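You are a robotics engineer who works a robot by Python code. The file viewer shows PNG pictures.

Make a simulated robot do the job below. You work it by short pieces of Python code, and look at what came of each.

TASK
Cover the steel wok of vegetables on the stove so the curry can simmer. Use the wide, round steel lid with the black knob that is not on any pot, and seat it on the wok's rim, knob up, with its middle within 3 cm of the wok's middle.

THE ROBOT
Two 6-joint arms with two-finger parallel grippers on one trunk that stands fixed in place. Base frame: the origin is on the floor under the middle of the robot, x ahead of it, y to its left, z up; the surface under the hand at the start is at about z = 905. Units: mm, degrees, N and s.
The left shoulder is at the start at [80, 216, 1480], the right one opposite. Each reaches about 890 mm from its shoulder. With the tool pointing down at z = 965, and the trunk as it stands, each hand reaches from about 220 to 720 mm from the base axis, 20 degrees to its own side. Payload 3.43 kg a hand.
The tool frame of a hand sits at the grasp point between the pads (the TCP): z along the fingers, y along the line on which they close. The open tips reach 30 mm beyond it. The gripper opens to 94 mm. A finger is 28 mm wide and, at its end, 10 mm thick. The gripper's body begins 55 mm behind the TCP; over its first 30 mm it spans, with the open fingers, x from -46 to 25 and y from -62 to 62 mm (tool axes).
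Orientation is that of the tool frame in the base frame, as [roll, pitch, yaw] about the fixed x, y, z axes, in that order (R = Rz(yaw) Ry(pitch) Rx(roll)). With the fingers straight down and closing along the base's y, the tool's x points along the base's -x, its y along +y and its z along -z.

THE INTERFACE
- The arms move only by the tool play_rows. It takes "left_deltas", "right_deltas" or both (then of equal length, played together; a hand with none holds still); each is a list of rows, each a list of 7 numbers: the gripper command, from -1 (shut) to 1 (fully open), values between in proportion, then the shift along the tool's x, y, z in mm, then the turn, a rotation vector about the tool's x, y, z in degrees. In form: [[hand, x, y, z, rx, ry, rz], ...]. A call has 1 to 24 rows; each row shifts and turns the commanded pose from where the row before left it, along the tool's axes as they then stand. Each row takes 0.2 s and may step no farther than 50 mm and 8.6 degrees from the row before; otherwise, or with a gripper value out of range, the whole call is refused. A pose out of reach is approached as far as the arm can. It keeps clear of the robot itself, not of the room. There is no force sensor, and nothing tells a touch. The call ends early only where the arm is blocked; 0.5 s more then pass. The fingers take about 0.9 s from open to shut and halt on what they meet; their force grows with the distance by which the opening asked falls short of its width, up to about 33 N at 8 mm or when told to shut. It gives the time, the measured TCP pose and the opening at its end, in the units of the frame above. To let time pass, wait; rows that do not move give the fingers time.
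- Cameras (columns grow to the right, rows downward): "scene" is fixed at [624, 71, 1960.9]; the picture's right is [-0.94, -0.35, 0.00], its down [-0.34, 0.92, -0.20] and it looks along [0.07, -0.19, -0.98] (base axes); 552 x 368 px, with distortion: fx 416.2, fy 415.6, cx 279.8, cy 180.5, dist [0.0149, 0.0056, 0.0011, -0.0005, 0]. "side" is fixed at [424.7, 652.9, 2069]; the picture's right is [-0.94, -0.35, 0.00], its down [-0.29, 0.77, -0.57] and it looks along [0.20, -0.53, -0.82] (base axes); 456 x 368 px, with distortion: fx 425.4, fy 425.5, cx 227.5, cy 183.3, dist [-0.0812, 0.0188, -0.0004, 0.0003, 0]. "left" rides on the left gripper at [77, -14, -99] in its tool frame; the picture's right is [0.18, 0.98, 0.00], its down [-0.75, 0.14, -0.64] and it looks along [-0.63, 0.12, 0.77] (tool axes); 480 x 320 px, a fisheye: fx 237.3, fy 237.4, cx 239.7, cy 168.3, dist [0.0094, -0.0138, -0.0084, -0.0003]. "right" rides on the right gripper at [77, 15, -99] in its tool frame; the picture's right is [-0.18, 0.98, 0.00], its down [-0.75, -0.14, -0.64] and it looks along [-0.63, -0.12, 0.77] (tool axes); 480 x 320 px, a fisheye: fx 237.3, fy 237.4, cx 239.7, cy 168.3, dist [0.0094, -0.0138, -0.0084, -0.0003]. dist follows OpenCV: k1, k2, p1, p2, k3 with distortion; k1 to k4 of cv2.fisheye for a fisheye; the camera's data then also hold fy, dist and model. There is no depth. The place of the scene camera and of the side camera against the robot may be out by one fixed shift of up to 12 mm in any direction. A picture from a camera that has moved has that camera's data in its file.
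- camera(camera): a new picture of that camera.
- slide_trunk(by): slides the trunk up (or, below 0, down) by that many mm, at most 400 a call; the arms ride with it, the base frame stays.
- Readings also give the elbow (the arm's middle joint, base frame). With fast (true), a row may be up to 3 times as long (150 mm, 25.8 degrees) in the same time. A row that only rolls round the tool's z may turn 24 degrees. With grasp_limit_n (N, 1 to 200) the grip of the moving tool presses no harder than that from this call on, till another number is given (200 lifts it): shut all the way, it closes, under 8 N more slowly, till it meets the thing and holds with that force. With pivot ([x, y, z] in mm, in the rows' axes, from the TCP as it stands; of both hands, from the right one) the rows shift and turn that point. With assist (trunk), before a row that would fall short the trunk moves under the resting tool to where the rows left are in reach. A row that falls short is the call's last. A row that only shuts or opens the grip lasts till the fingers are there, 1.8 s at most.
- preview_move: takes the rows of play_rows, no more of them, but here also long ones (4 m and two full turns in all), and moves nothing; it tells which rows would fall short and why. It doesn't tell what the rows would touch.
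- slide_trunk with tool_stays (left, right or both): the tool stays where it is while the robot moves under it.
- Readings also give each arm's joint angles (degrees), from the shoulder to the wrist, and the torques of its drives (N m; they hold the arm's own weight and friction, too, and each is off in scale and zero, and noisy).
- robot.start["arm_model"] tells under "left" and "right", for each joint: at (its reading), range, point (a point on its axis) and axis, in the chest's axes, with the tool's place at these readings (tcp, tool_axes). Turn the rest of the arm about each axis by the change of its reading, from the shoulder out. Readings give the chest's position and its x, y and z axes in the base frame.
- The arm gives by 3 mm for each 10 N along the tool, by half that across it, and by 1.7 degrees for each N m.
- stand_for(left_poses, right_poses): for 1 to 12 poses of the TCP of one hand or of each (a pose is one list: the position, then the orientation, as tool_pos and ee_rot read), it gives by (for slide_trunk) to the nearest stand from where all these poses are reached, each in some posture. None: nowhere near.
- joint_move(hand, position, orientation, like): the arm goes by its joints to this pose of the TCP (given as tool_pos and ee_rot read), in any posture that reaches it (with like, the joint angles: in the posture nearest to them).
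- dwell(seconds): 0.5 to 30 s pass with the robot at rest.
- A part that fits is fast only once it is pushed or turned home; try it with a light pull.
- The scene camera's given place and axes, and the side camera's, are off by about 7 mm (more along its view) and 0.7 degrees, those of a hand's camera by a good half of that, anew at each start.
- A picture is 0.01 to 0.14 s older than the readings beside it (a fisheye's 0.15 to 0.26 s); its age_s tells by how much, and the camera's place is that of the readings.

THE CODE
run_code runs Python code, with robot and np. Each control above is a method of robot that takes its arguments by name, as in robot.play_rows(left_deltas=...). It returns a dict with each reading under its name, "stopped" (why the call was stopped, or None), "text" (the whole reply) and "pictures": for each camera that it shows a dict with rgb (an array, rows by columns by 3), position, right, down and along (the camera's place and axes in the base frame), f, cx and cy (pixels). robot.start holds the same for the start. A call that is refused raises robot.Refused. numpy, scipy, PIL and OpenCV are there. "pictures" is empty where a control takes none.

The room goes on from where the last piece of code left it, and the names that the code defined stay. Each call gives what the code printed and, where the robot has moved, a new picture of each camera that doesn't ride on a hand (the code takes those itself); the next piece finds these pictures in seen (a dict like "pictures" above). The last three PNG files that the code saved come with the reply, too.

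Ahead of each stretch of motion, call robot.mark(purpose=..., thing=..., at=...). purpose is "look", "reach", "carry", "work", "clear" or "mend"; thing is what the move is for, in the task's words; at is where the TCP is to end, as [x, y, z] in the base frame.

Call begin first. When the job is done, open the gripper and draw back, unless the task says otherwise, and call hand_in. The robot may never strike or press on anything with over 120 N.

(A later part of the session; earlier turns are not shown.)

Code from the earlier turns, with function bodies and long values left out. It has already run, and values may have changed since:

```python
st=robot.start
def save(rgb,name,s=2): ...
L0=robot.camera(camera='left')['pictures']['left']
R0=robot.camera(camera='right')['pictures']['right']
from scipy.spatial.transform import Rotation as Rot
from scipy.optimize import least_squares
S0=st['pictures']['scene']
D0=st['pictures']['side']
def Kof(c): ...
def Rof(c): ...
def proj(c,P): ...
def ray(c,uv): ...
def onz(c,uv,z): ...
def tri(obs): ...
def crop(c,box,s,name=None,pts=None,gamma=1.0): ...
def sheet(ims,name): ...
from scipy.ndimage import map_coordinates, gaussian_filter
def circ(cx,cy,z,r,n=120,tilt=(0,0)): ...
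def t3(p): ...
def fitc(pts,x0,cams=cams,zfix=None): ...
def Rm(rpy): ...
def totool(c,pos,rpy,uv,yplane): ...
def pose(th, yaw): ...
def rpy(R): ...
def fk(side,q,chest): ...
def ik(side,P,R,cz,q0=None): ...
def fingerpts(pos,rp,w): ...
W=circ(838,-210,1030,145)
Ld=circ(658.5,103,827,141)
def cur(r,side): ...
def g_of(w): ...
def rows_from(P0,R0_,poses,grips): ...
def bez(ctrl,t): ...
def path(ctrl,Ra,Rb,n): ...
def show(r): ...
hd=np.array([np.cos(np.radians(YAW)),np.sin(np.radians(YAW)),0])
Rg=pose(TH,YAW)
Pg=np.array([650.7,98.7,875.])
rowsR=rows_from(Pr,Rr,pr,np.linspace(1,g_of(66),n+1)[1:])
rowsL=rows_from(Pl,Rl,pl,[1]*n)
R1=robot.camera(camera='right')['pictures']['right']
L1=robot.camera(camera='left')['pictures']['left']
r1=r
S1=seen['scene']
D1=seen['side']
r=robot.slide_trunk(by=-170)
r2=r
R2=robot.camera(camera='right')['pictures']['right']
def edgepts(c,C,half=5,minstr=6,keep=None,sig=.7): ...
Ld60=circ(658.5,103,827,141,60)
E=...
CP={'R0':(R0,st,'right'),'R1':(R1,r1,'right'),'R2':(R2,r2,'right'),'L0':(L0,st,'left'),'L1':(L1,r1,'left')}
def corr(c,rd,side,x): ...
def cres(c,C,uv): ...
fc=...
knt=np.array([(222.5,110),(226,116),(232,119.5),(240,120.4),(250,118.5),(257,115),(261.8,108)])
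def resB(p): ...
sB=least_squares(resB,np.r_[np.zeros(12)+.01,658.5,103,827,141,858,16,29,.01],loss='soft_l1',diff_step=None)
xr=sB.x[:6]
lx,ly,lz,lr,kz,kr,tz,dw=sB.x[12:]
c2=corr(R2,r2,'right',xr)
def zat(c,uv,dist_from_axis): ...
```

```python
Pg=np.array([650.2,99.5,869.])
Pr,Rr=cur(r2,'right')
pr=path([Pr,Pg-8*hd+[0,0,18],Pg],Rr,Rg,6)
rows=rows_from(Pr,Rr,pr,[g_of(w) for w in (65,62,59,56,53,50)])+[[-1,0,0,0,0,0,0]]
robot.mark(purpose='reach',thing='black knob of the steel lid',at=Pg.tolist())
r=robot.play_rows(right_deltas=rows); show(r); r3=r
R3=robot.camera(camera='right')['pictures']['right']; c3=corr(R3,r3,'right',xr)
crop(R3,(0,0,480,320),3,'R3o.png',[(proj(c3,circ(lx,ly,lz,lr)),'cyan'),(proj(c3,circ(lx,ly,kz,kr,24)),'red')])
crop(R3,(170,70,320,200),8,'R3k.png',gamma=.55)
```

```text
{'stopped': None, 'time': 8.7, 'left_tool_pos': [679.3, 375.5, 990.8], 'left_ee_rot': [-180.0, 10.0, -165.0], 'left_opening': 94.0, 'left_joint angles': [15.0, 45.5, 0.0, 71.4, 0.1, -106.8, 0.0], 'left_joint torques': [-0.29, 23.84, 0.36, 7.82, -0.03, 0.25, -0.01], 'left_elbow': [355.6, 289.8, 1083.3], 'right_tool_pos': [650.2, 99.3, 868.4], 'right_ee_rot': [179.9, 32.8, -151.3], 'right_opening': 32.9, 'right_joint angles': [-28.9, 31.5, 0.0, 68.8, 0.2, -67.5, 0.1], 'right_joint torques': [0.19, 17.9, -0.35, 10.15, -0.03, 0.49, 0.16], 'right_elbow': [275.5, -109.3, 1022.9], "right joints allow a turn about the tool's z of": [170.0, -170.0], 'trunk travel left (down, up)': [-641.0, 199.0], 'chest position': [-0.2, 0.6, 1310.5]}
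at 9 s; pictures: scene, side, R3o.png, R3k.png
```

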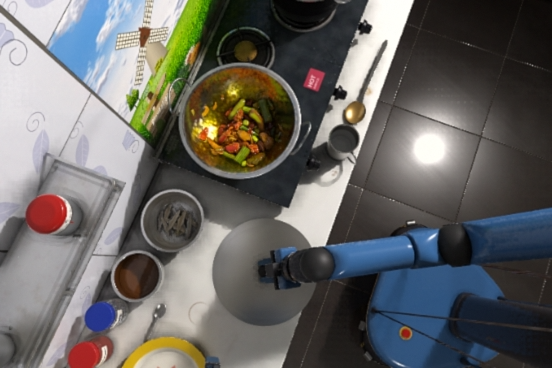

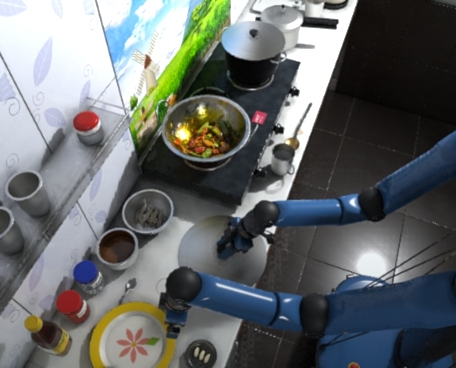

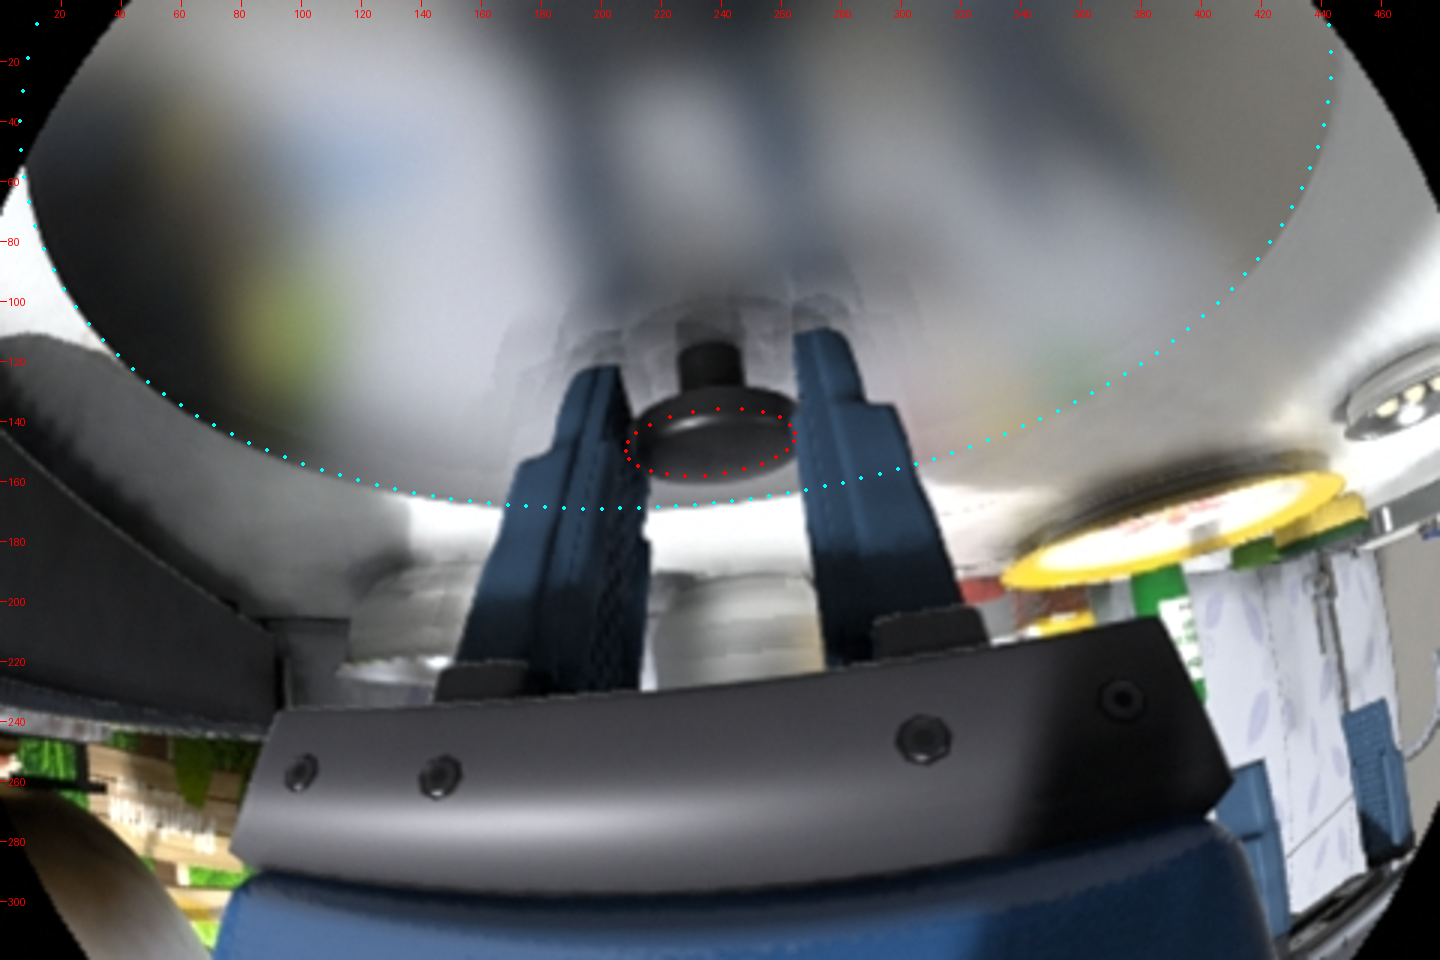

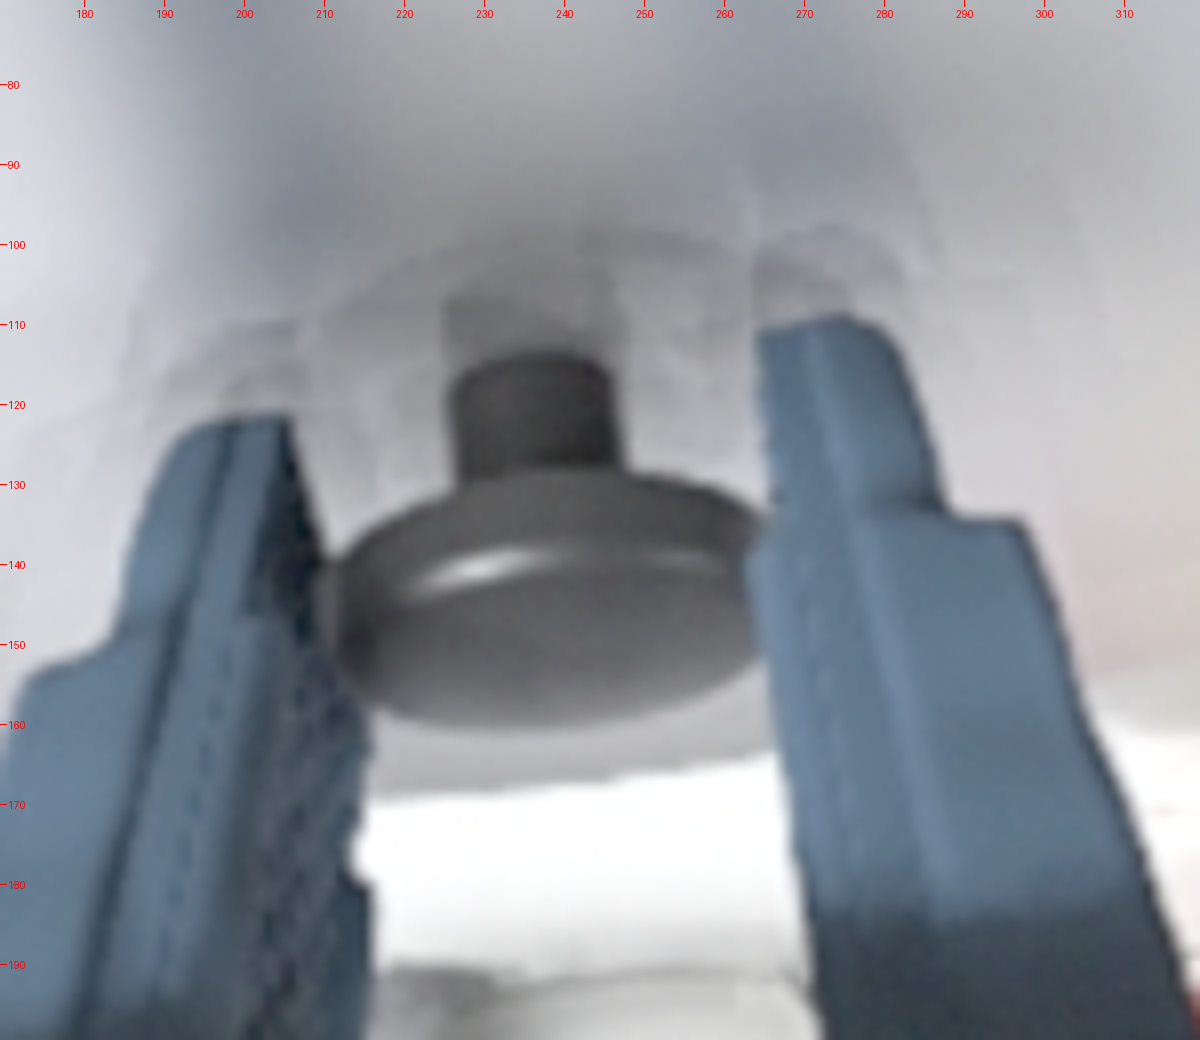

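```python
CP['R3']=(R3,r3,'right')
W90=circ(838,-210,1030,145,120)
EW={'R0':edgepts(R0,W90,3,keep=lambda q:(q[1]<140 and q[0]<310 and q[0]>167 and not(195<q[0]<292)) or (200<q[1]<228 and 168<q[0]<195)),
    'L0':edgepts(L0,W90,2.5),'R1':edgepts(R1,W90,2.5),
    'S1':edgepts(S1,circ(835,-210,1032,145,60),3),'D1':edgepts(D1,circ(835,-210,1032,145,60),2.5)}
def outer(c,C,half=4):
    # outermost strong bright-to-dark step
    a=gaussian_filter(np.asarray(c['rgb']).astype(float)[...,2],.6); Q=proj(c,C); cen=Q.mean(0); o=[]; ss=np.arange(-half,half+.01,.2)
    for i,q in enumerate(Q):
        t=Q[(i+1)%len(Q)]-Q[i-1]; t/=np.linalg.norm(t); nn=np.array([t[1],-t[0]]); nn*=np.sign(nn@(q-cen)); U=q+ss[:,None]*nn
        g=-np.gradient(map_coordinates(a,[U[:,1],U[:,0]],order=3),ss); j=g.argmax()
        if g[j]>15 and 0<j<len(ss)-1: o.append(U[j])
    return np.array(o)
EW['S1']=outer(S1,circ(833,-210,1032,145,60)); EW['D1']=outer(D1,circ(833,-210,1032,145,60))
ES={'S0':edgepts(S0,Ld60,3,keep=lambda q:not(q[0]<243 and q[1]>288)),'D0':edgepts(D0,Ld60,3,keep=lambda q:q[1]>256)}
def corrF(c,x):
    Q=Rot.from_rotvec(np.radians(x[3:6])).as_matrix(); o=dict(c); o['position']=c['position']+x[:3]
    for k in('right','down','along'): o[k]=Q@c[k]
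    return o
tp=[({'S':t3((866,622)),'L0':t3((232,92)),'R1':t3((240,27)),'R2':t3((70,463))},[657,-72,900]),
    ({'D':t3((400,1033)),'L0':t3((1018,352)),'L1':t3((778,243)),'R1':t3((1062,259))},[787,460,825]),
    ({'S':(263.8,270.7),'D':(221.7,249.5),'L0':(176.7,25.0),'R0':(405.7,28.3),'R2':(242.2,107.2)},[659,104,853])]
def resC(p):
    o=[resB(p[:20])]; xs=p[20:26]; xd=p[26:32]; wx,wy,wz,wr=p[32:36]
    cc={k:corr(*v,p[:6] if v[2]=='right' else p[6:12]) for k,v in CP.items()}
    cc['S']=cc['S0']=cc['S1']=corrF(S0,xs); cc['D']=cc['D0']=cc['D1']=corrF(D0,xd)
    o+=[xs[:3]/7,xs[3:]/.5,xd[:3]/7,xd[3:]/.5]
    C=circ(wx,wy,wz,wr,1000)
    for k in EW: o.append(cres(cc[k],C,EW[k])/1.0)
    C=circ(*p[12:16],1000)
    for k in ES: o.append(cres(cc[k],C,ES[k])/1.0)
    for i,(ob,_) in enumerate(tp):
        for k,uv in ob.items(): o.append(proj(cc[k],p[36+3*i:39+3*i])[0]-uv)
    return np.concatenate([np.ravel(a) for a in o])
sC=least_squares(resC,np.r_[sB.x,np.zeros(12)+.01,838,-210,1028,145,np.ravel([t[1] for t in tp])],loss='soft_l1',max_nfev=25)
np.set_printoptions(suppress=True,linewidth=160)
p=sC.x; print(p[:12].round(2),'\n',p[12:20].round(1),'\n',p[20:32].round(2),'\nwok',p[32:36].round(1),p[36:].round(1),np.sqrt(np.mean(sC.fun**2)))
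xr=p[:6]; xl=p[6:12]; xs=p[20:26]; xd=p[26:32]; wx,wy,wz,wr=p[32:36]; lx,ly,lz,lr=p[12:16]
Wc=circ(wx,wy,wz,wr)
sheet([crop(S1,(165,50,320,190),5,None,[(proj(corrF(S1,xs),Wc),'cyan'),(EW['S1'],'red')]),crop(D1,(145,80,275,180),6,None,[(proj(corrF(D1,xd),Wc),'cyan'),(EW['D1'],'red')])],'wokfit.png')
sheet([crop(R1,(0,110,110,230),7,None,[(proj(corr(R1,r1,'right',xr),Wc),'cyan')],gamma=.7),crop(R2,(0,210,110,320),7,None,[(proj(corr(R2,r2,'right',xr),Wc),'cyan')],gamma=.6)],'wokfit2.png')
```

```text
[-0.12  1.77  3.61  0.22 -0.12 -0.18  1.19  1.52  0.79 -0.1  -0.12 -0.1 ] 
 [658.9 104.1 822.  142.1 855.9  16.4  28.8   2.4] 
 [ 1.42  3.77 12.75  0.01  0.    0.73  5.42 -9.16 -8.31  0.1   0.17  0.61] 
wok [ 839.2 -209.5 1028.8  146.2] [657.9 -69.8 898.9 787.8 459.7 822.7 658.6 104.5 852.9] 0.622354827208964
at 9 s; pictures: wokfit.png, wokfit2.png
```

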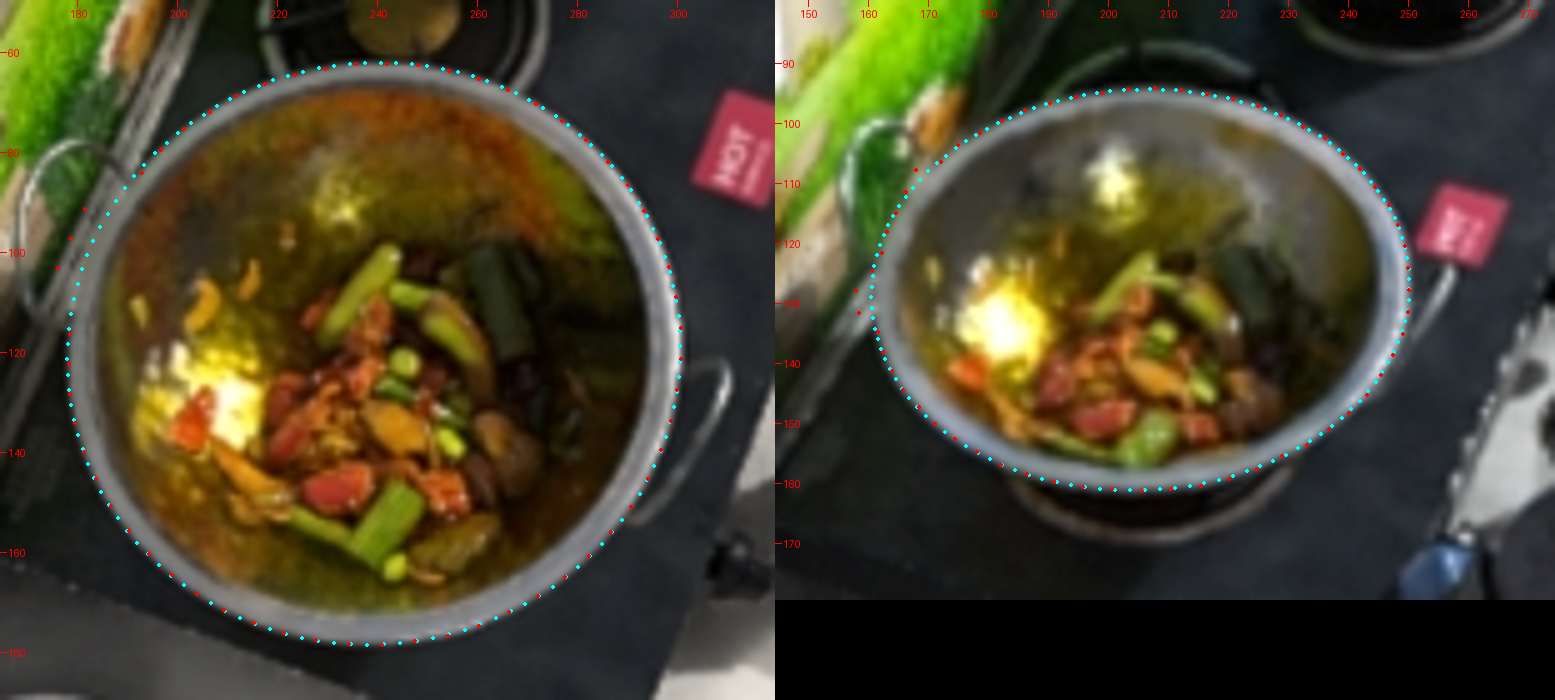

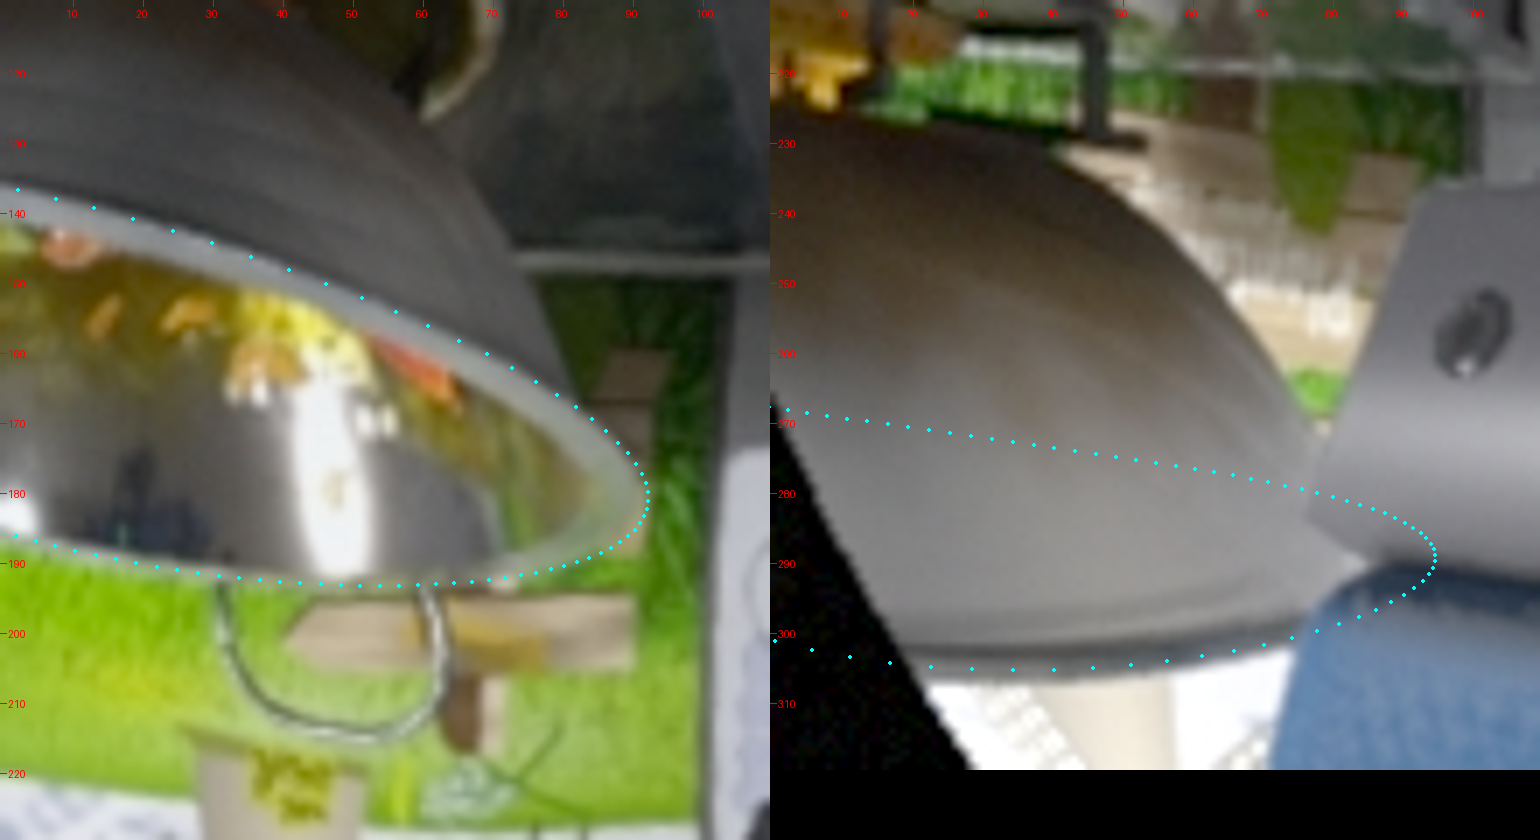

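```python
Pr,Rr=cur(r3,'right')
lid_in_tool=Rr.T@(np.array([lx,ly,lz])-Pr); up_in_tool=Rr.T@np.array([0,0,1.])
robot.mark(purpose='carry',thing='steel lid to the wok',at=[829,-209.5,1077])
pr=path([Pr,Pr+[0,0,130]],Rr,Rr,8)
r=robot.play_rows(right_deltas=rows_from(Pr,Rr,pr,[-1]*8)); show(r); r4=r
R4=robot.camera(camera='right')['pictures']['right']; c4=corr(R4,r4,'right',xr)
L4=robot.camera(camera='left')['pictures']['left']
def lidcirc(rd,n=120,rad=None,h=0):
    P,R=cur(rd,'right'); c=P+R@lid_in_tool; u=R@up_in_tool; a=np.cross(u,[0,1,0]); a/=np.linalg.norm(a); b=np.cross(u,a); t=np.linspace(0,2*np.pi,n,endpoint=False)
    return c+h*u+(lr if rad is None else rad)*(np.outer(np.cos(t),a)+np.outer(np.sin(t),b))
crop(R4,(0,0,480,320),3,'R4o.png',[(proj(c4,lidcirc(r4)),'cyan'),(proj(c4,lidcirc(r4,24,16.4,34)),'red')])
crop(L4,(0,0,480,320),3,'L4o.png',[(proj(corr(L4,r4,'left',xl),lidcirc(r4)),'cyan')])
```

```text
{'stopped': None, 'time': 10.8, 'left_tool_pos': [680.0, 375.2, 991.2], 'left_ee_rot': [-179.9, 10.0, -165.0], 'left_opening': 94.0, 'left_joint angles': [15.0, 45.5, 0.0, 71.4, 0.1, -106.8, 0.0], 'left_joint torques': [-0.42, 23.64, 0.46, 7.67, -0.01, 0.29, -0.03], 'left_elbow': [355.6, 289.8, 1083.3], 'right_tool_pos': [649.8, 99.3, 1001.2], 'right_ee_rot': [179.9, 32.7, -151.3], 'right_opening': 32.9, 'right_joint angles': [-28.9, 37.0, 0.0, 83.5, 0.2, -87.7, 0.1], 'right_joint torques': [0.42, 20.7, -0.33, 10.84, 0.13, 0.71, 0.12], 'right_elbow': [298.4, -96.0, 1040.7], "right joints allow a turn about the tool's z of": [170.0, -170.0], 'trunk travel left (down, up)': [-641.0, 199.0], 'chest position': [0.4, 0.6, 1309.3]}
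at 11 s; pictures: scene, side, R4o.png, L4o.png
```

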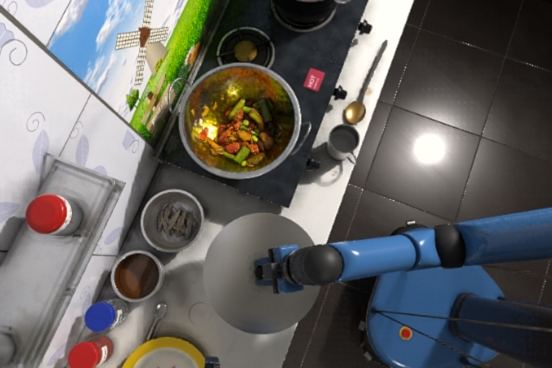

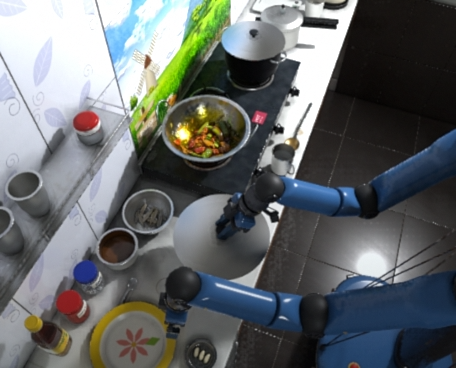

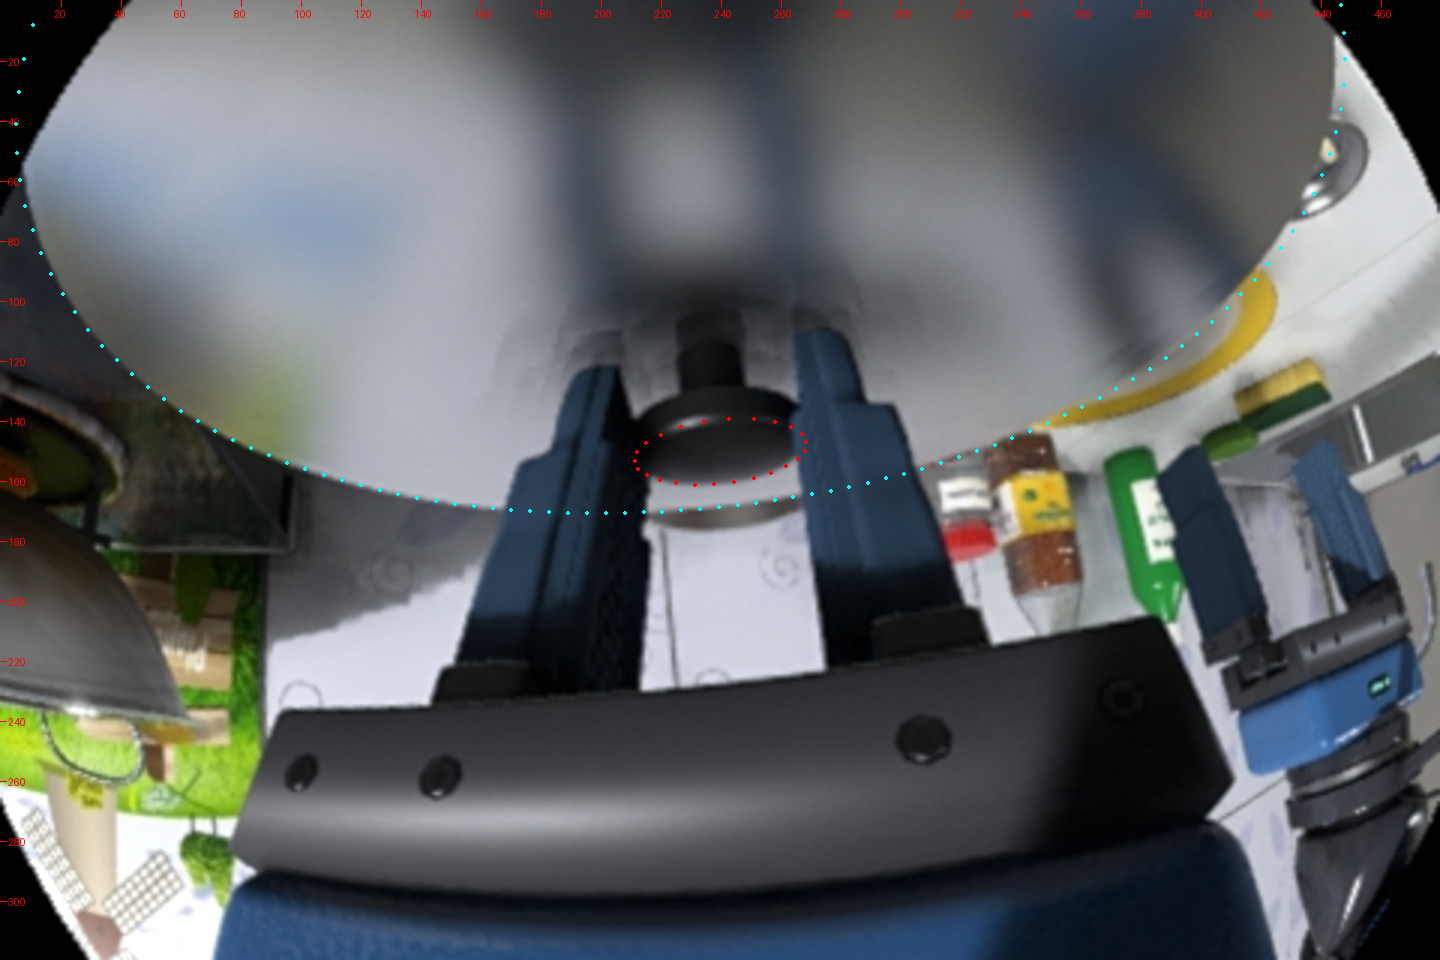

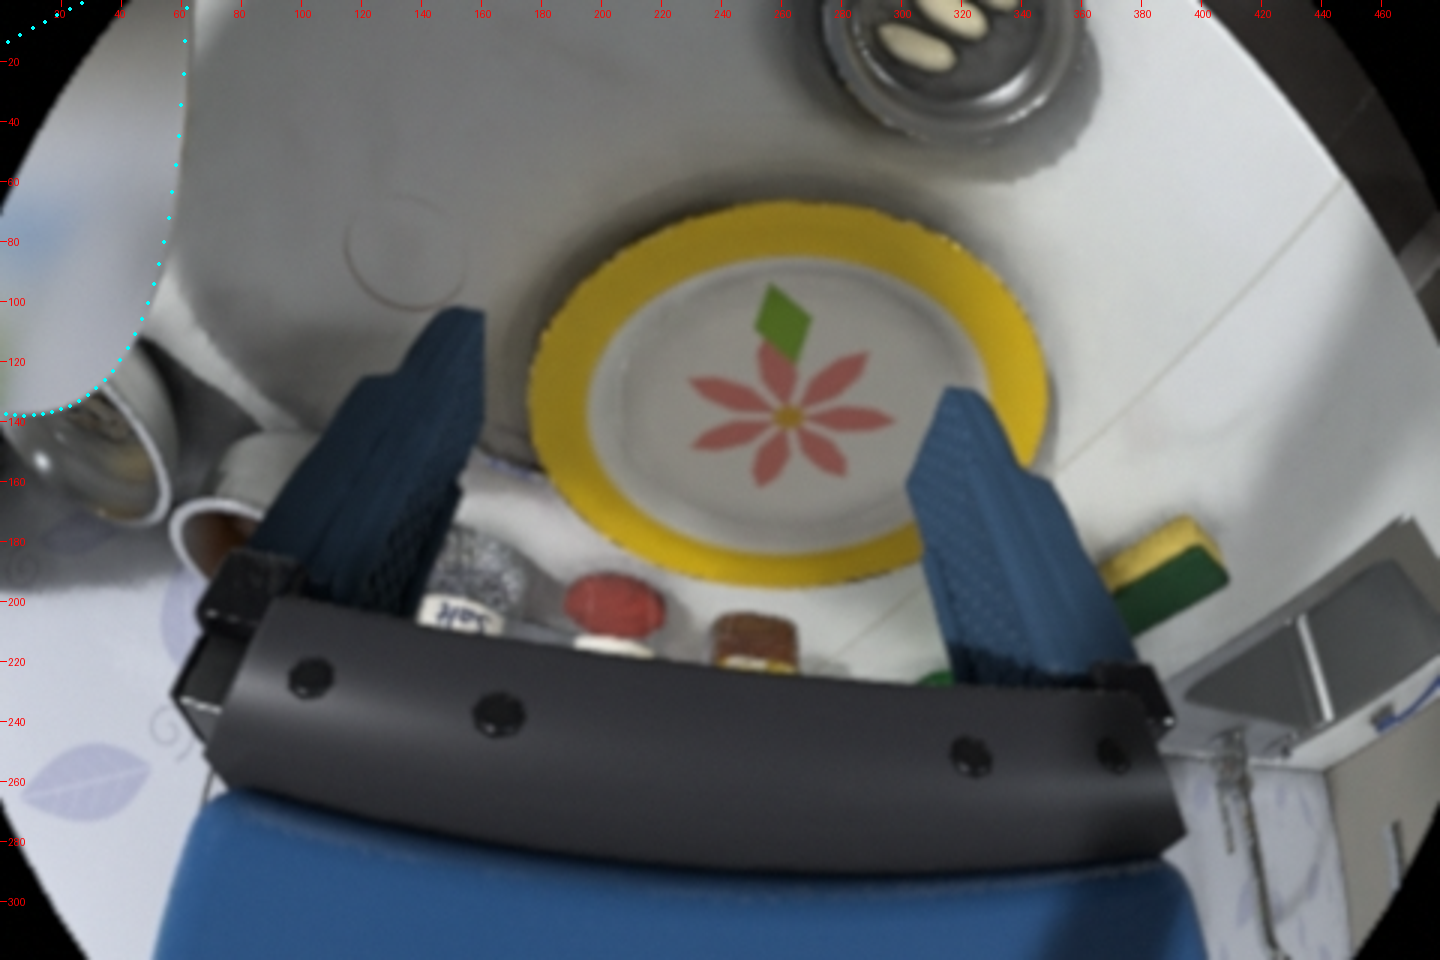

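```python
Pr,Rr=cur(r4,'right')
Rp=Rot.from_euler('z',-28.7,degrees=True).as_matrix()@cur(r3,'right')[1]
seat=np.array([wx,wy,1031.]); Pseat=seat-Rp@lid_in_tool; print('Pseat',Pseat,rpy(Rp))
Pab=Pseat+[0,0,32]
n=22
pr=path([Pr,[645,102,1190],[660,70,1190],[815,-185,1190],Pseat+[0,0,150],Pab],Rr,Rp,n)
# obstacle points: rim and handles
obs=[circ(wx,wy,1031,146,180)]
t=np.linspace(0,np.pi,30)
for s in (-1,1): obs.append(np.c_[wx+s*(143+22*np.sin(t)),wy+45*np.cos(t),1031+52*np.sin(t)])
obs=np.vstack(obs)
def clear(P,R):
    c=P+R@lid_in_tool; d=np.hypot(obs[:,0]-c[0],obs[:,1]-c[1]); dz=np.maximum(c[2]-obs[:,2],obs[:,2]-(c[2]+12)).clip(0); return np.hypot((d-lr).clip(0),dz).min()
for P,R in pr: print(P.round(0),round(clear(P,R),1))
rows=rows_from(Pr,Rr,pr,[-1]*n); print(np.linalg.norm(np.array(rows)[:,1:4],axis=1).round(0))
print(robot.preview_move(right_deltas=rows)['text'])
print('handle top',tri([(corr(R1,r1,'right',xr),(49,214)),(c4,(35,259)),(corr(L0,st,'left',xl),t3((85,663))),(corrF(S1,xs),(170.5,90))]))
```

```text
Pseat [ 829.30142123 -209.57839858 1077.43185217] [179.9, 32.8, 180.0]
[ 650.   99. 1004.] 96.2
[ 650.   99. 1012.] 91.3
[ 649.   99. 1025.] 84.2
[ 649.   99. 1044.] 76.6
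[ 650.   97. 1067.] 71.6
[ 652.   93. 1093.] 68.2
[ 657.   82. 1121.] 69.6
[ 668.   63. 1146.] 75.4
[ 683.   36. 1164.] 86.2
[ 701.    5. 1175.] 76.0
[ 720.  -27. 1183.] 66.7
[ 740.  -60. 1188.] 62.5
[ 759.  -92. 1191.] 61.9
[ 777. -122. 1192.] 62.3
[ 794. -151. 1190.] 60.7
[ 810. -177. 1184.] 55.5
[ 822. -197. 1171.] 44.8
[ 827. -206. 1152.] 30.5
[ 829. -209. 1134.] 22.9
[ 829. -209. 1120.] 20.5
[ 829. -210. 1112.] 18.6
[ 829. -210. 1109.] 17.8
[ 3.  8. 13. 18. 23. 27. 30. 33. 36. 37. 38. 38. 37. 36. 34. 31. 27. 23. 18. 13.  8.  3.]
every row is in reach
handle top (array([1005.66336996, -202.55616728, 1069.98353924]), [array([1.4, 0.1]), array([ 0.2, -1.7]), array([-2.5, -0.1]), array([-0.6,  0.4])])
at 11 s; pictures: scene, side
```

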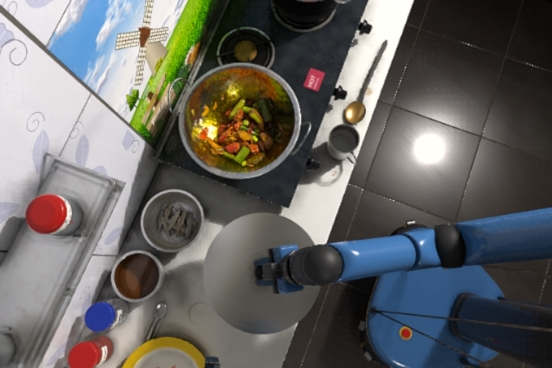

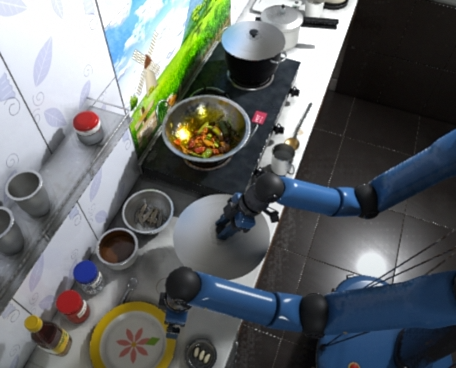

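```python
shelf,e=tri([(corrF(S1,xs),t3((375,548))),(corrF(D1,xd),t3((388,335)))]); jar,e2=tri([(corrF(S1,xs),t3((138,642))),(corrF(D1,xd),t3((259,362)))]); print('shelf corner',shelf,e,'jar top',jar,e2)
pr=path([Pr,[645,102,1170],[660,70,1170],[818,-190,1170],Pseat+[0,0,130],Pab],Rr,Rp,n)
cl=[clear(P,R) for P,R in pr]; print(np.round(cl))
dsh=min(np.hypot(max(0,np.hypot(*(P[:2]+[10,3]-shelf[:2]))-lr),max(0,shelf[2]-70-(P[2]-34))) for P,R in pr); print('lid to shelf',dsh)
rows=rows_from(Pr,Rr,pr,[-1]*n)
if dsh>30 and min(cl)>15:
    robot.mark(purpose='carry',thing='steel lid onto the wok',at=Pseat.round(1).tolist())
    r=robot.play_rows(right_deltas=rows); show(r); r5=r
    R5=robot.camera(camera='right')['pictures']['right']; c5=corr(R5,r5,'right',xr)
    S5=robot.camera(camera='scene')['pictures']['scene']; D5=robot.camera(camera='side')['pictures']['side']
    crop(R5,(0,0,480,320),3,'R5o.png',[(proj(c5,lidcirc(r5)),'cyan'),(proj(c5,Wc),'red')])
    sheet([crop(S5,(160,45,320,190),5,None,[(proj(corrF(S5,xs),Wc),'red'),(proj(corrF(S5,xs),lidcirc(r5,60)),'cyan')]),crop(D5,(145,70,275,180),6,None,[(proj(corrF(D5,xd),Wc),'red'),(proj(corrF(D5,xd),lidcirc(r5,60)),'cyan')])],'over.png')
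```

```text
shelf corner [ 915.75123565   44.75575331 1306.65921268] [array([-4.3, -0.6]), array([2.7, 0.8])] jar top [ 984.29108277  131.44540036 1338.50709932] [array([1. , 0.1]), array([-0.5, -0.2])]
[96. 92. 85. 77. 71. 66. 62. 62. 71. 61. 50. 45. 43. 44. 44. 42. 37. 28. 22. 20. 19. 18.]
lid to shelf 113.55730993980902
{'stopped': None, 'time': 16.0, 'left_tool_pos': [680.2, 374.9, 991.2], 'left_ee_rot': [-180.0, 10.0, -165.0], 'left_opening': 94.0, 'left_joint angles': [15.0, 45.5, 0.0, 71.4, 0.1, -106.8, 0.0], 'left_joint torques': [-0.37, 23.49, 0.51, 7.88, -0.03, 0.28, -0.05], 'left_elbow': [355.6, 289.8, 1083.3], 'right_tool_pos': [831.5, -209.4, 1108.3], 'right_ee_rot': [179.5, 33.2, -179.8], 'right_opening': 32.9, 'right_joint angles': [-0.4, 61.9, 0.0, 54.5, 0.3, -83.2, 0.2], 'right_joint torques': [-0.07, 26.28, -0.33, 10.79, -0.07, 0.79, 0.21], 'right_elbow': [419.4, -212.8, 1173.1], "right joints allow a turn about the tool's z of": [170.0, -170.0], 'trunk travel left (down, up)': [-641.0, 199.0], 'chest position': [0.6, 0.2, 1309.3]}
at 16 s; pictures: scene, side, R5o.png, over.png
```

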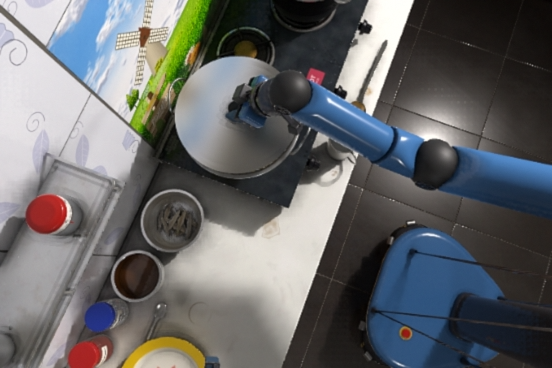

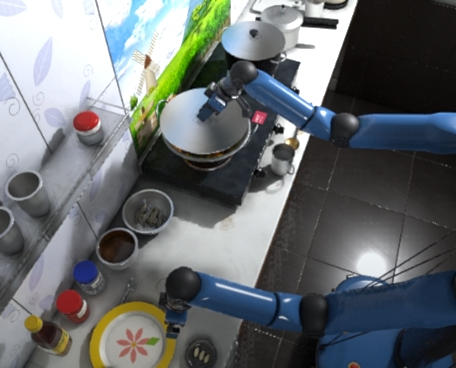

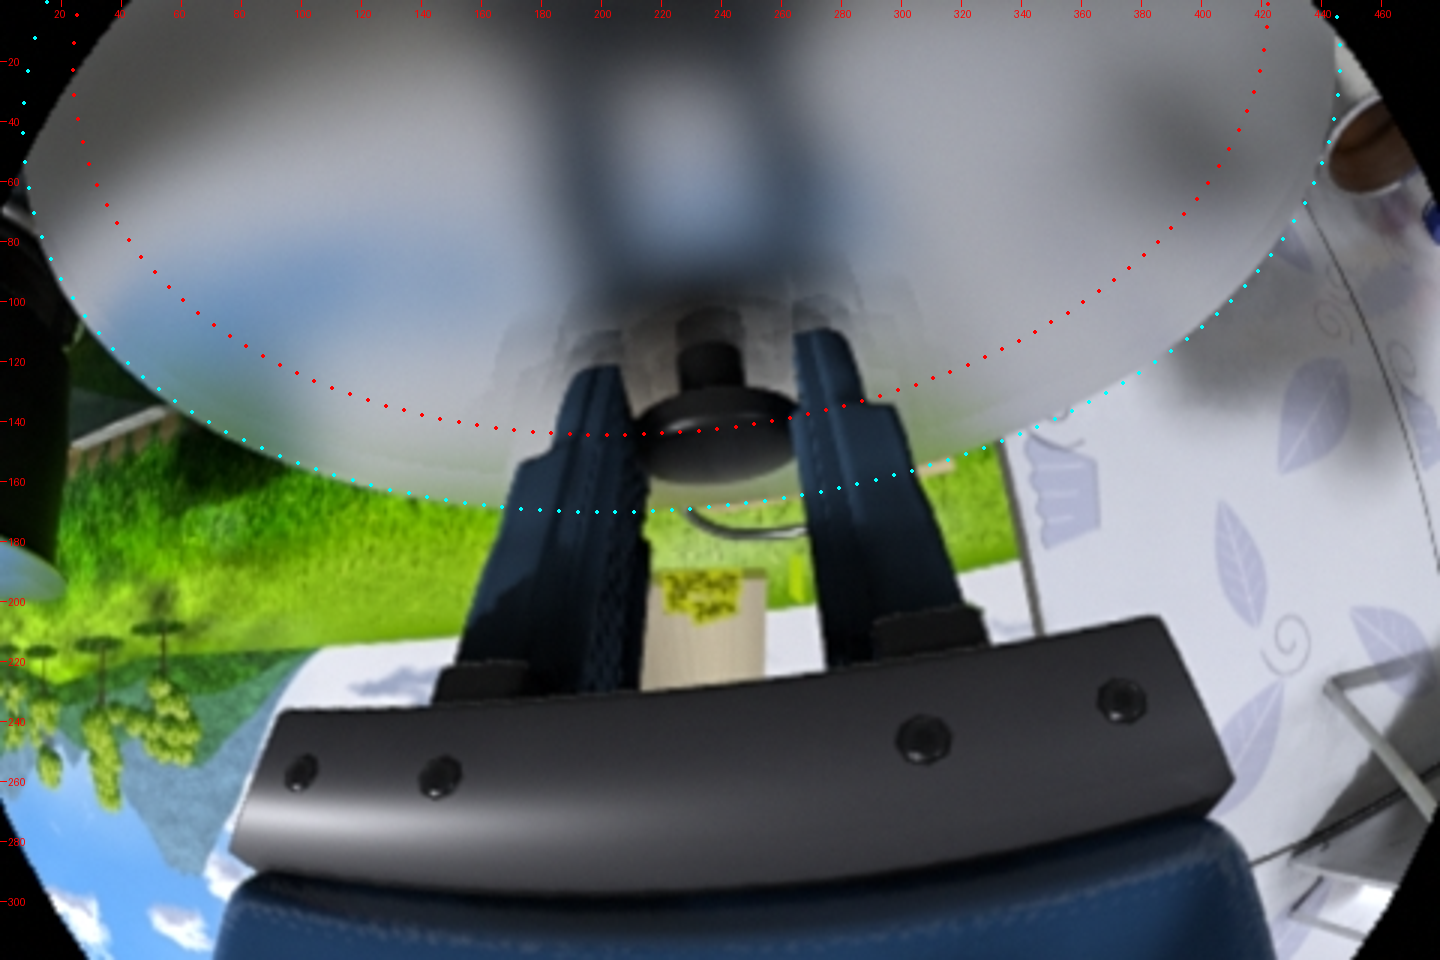

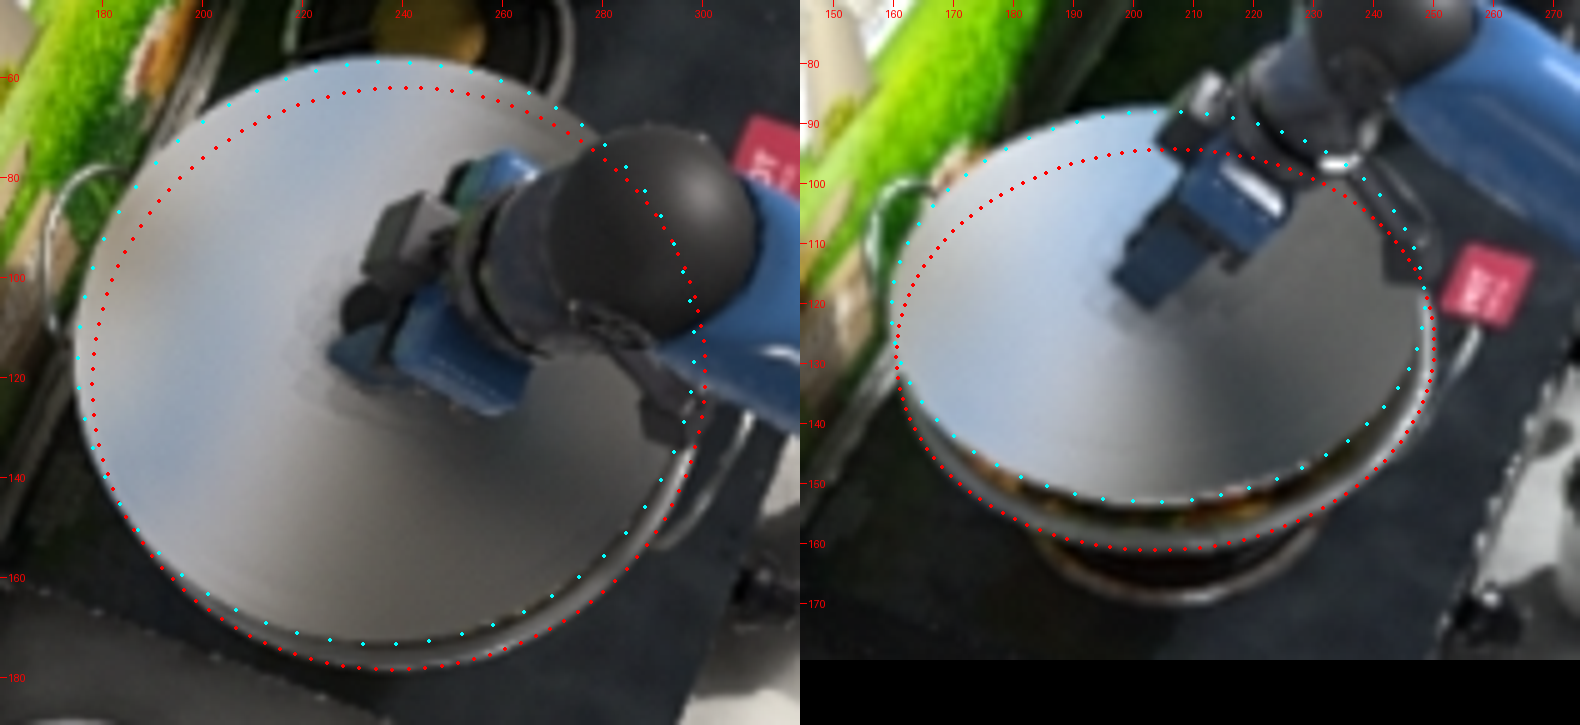

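```python
cS=corrF(S5,xs); cD=corrF(D5,xd)
eS=edgepts(S5,lidcirc(r5,90),2.5,keep=lambda q:not(q[0]>268 and q[1]<140)); eD=edgepts(D5,lidcirc(r5,90),2.5,keep=lambda q:not(q[0]>203 and q[1]<128))
P,R=cur(r5,'right'); c0=P+R@lid_in_tool; print('predicted',c0,'up',R@up_in_tool)
def f(p): 
    C=circ(p[0],p[1],p[2],p[3],1000); return np.r_[cres(cS,C,eS),cres(cD,C,eD)]
s=least_squares(f,np.r_[c0,lr],loss='soft_l1',f_scale=.5); print('seen',s.x,np.sqrt(np.mean(s.fun**2)),'wok',wx,wy,wz)
C=circ(*s.x,60)
sheet([crop(S5,(160,45,320,190),5,None,[(eS,'red'),(proj(cS,C),'cyan')]),crop(D5,(145,70,275,180),6,None,[(eD,'red'),(proj(cD,C),'cyan')])],'over.png')
```

```text
predicted [ 841.76665875 -209.01088401 1061.93986463] up [-0.00694952 -0.00589251  0.99995849]
seen [ 844.72422904 -210.30941225 1060.27939768  143.61425546] 0.9781758220910861 wok 839.2462230039948 -209.53520260377854 1028.8196461314274
at 16 s; pictures: over.png
```

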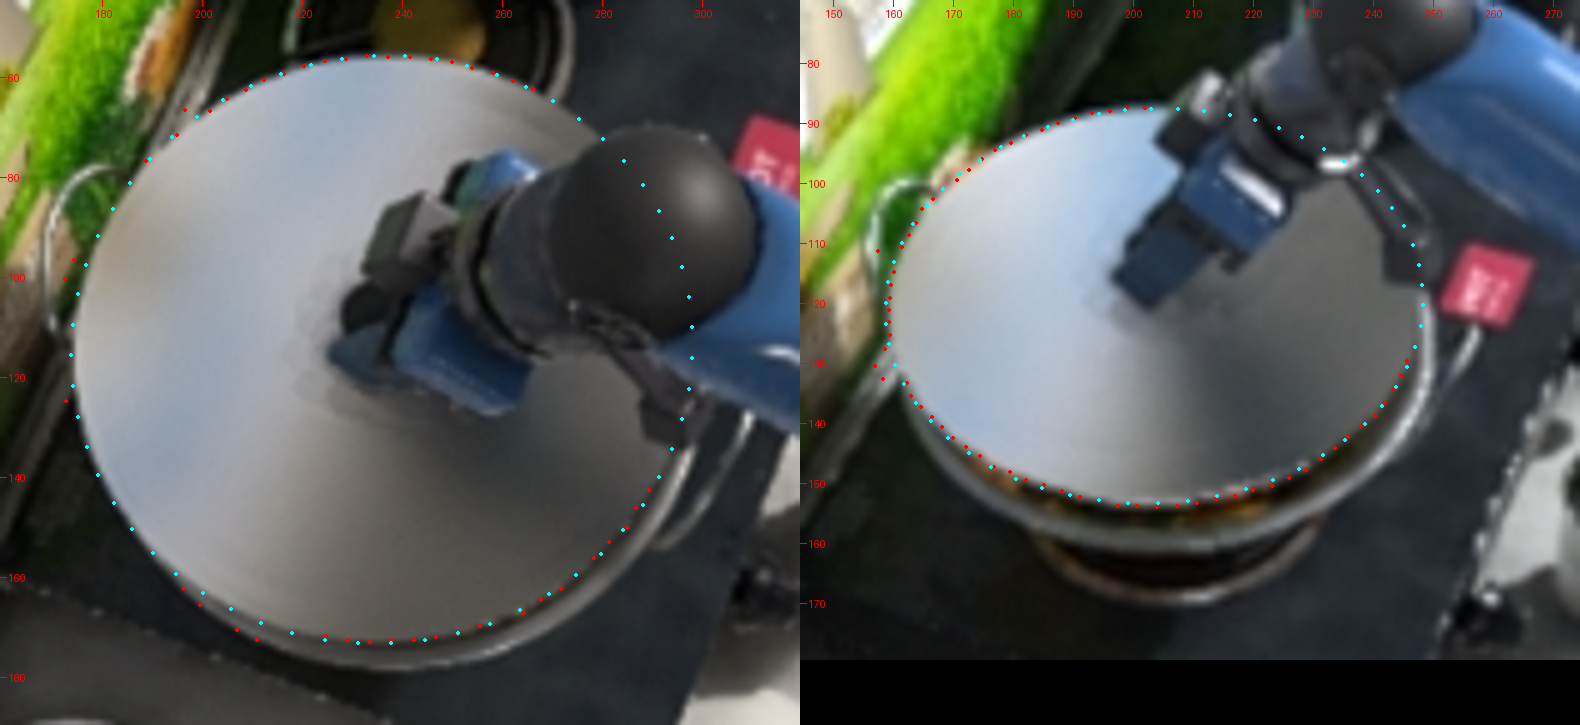

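```python
Pr,Rr=cur(r5,'right'); Pt=Pr+[-4.5,0.3,-32]
pr=path([Pr,Pr+[-4.5,0.3,-10],Pt],Rr,Rp,7)
robot.mark(purpose='carry',thing="steel lid onto the wok's rim",at=Pt.round(1).tolist())
r=robot.play_rows(right_deltas=rows_from(Pr,Rr,pr,[-1]*7)); show(r); r6=r; print(Pt)
R6=robot.camera(camera='right')['pictures']['right']; c6=corr(R6,r6,'right',xr)
S6=robot.camera(camera='scene')['pictures']['scene']; D6=robot.camera(camera='side')['pictures']['side']
crop(R6,(0,0,480,320),3,'R6o.png',[(proj(c6,lidcirc(r6)),'cyan'),(proj(c6,Wc),'red')])
sheet([crop(S6,(160,45,320,190),5),crop(D6,(145,70,275,180),6)],'over.png')
```

```text
{'stopped': None, 'time': 17.7, 'left_tool_pos': [679.0, 376.0, 991.1], 'left_ee_rot': [-179.9, 10.0, -165.0], 'left_opening': 94.0, 'left_joint angles': [15.0, 45.5, 0.0, 71.4, 0.1, -106.8, 0.0], 'left_joint torques': [-0.44, 23.14, 0.33, 7.72, -0.06, 0.28, -0.01], 'left_elbow': [355.6, 289.8, 1083.3], 'right_tool_pos': [825.6, -207.3, 1078.2], 'right_ee_rot': [179.7, 32.8, 179.8], 'right_opening': 32.9, 'right_joint angles': [-0.6, 59.0, 0.0, 55.1, -0.2, -81.3, 0.7], 'right_joint torques': [0.54, 22.14, -0.42, 9.05, 0.07, 0.07, 0.14], 'right_elbow': [410.7, -212.2, 1157.8], "right joints allow a turn about the tool's z of": [170.0, -170.0], 'trunk travel left (down, up)': [-641.0, 199.0], 'chest position': [-0.8, -1.2, 1310.9]}
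[ 827.  -209.1 1076.3]
at 18 s; pictures: scene, side, R6o.png, over.png
```

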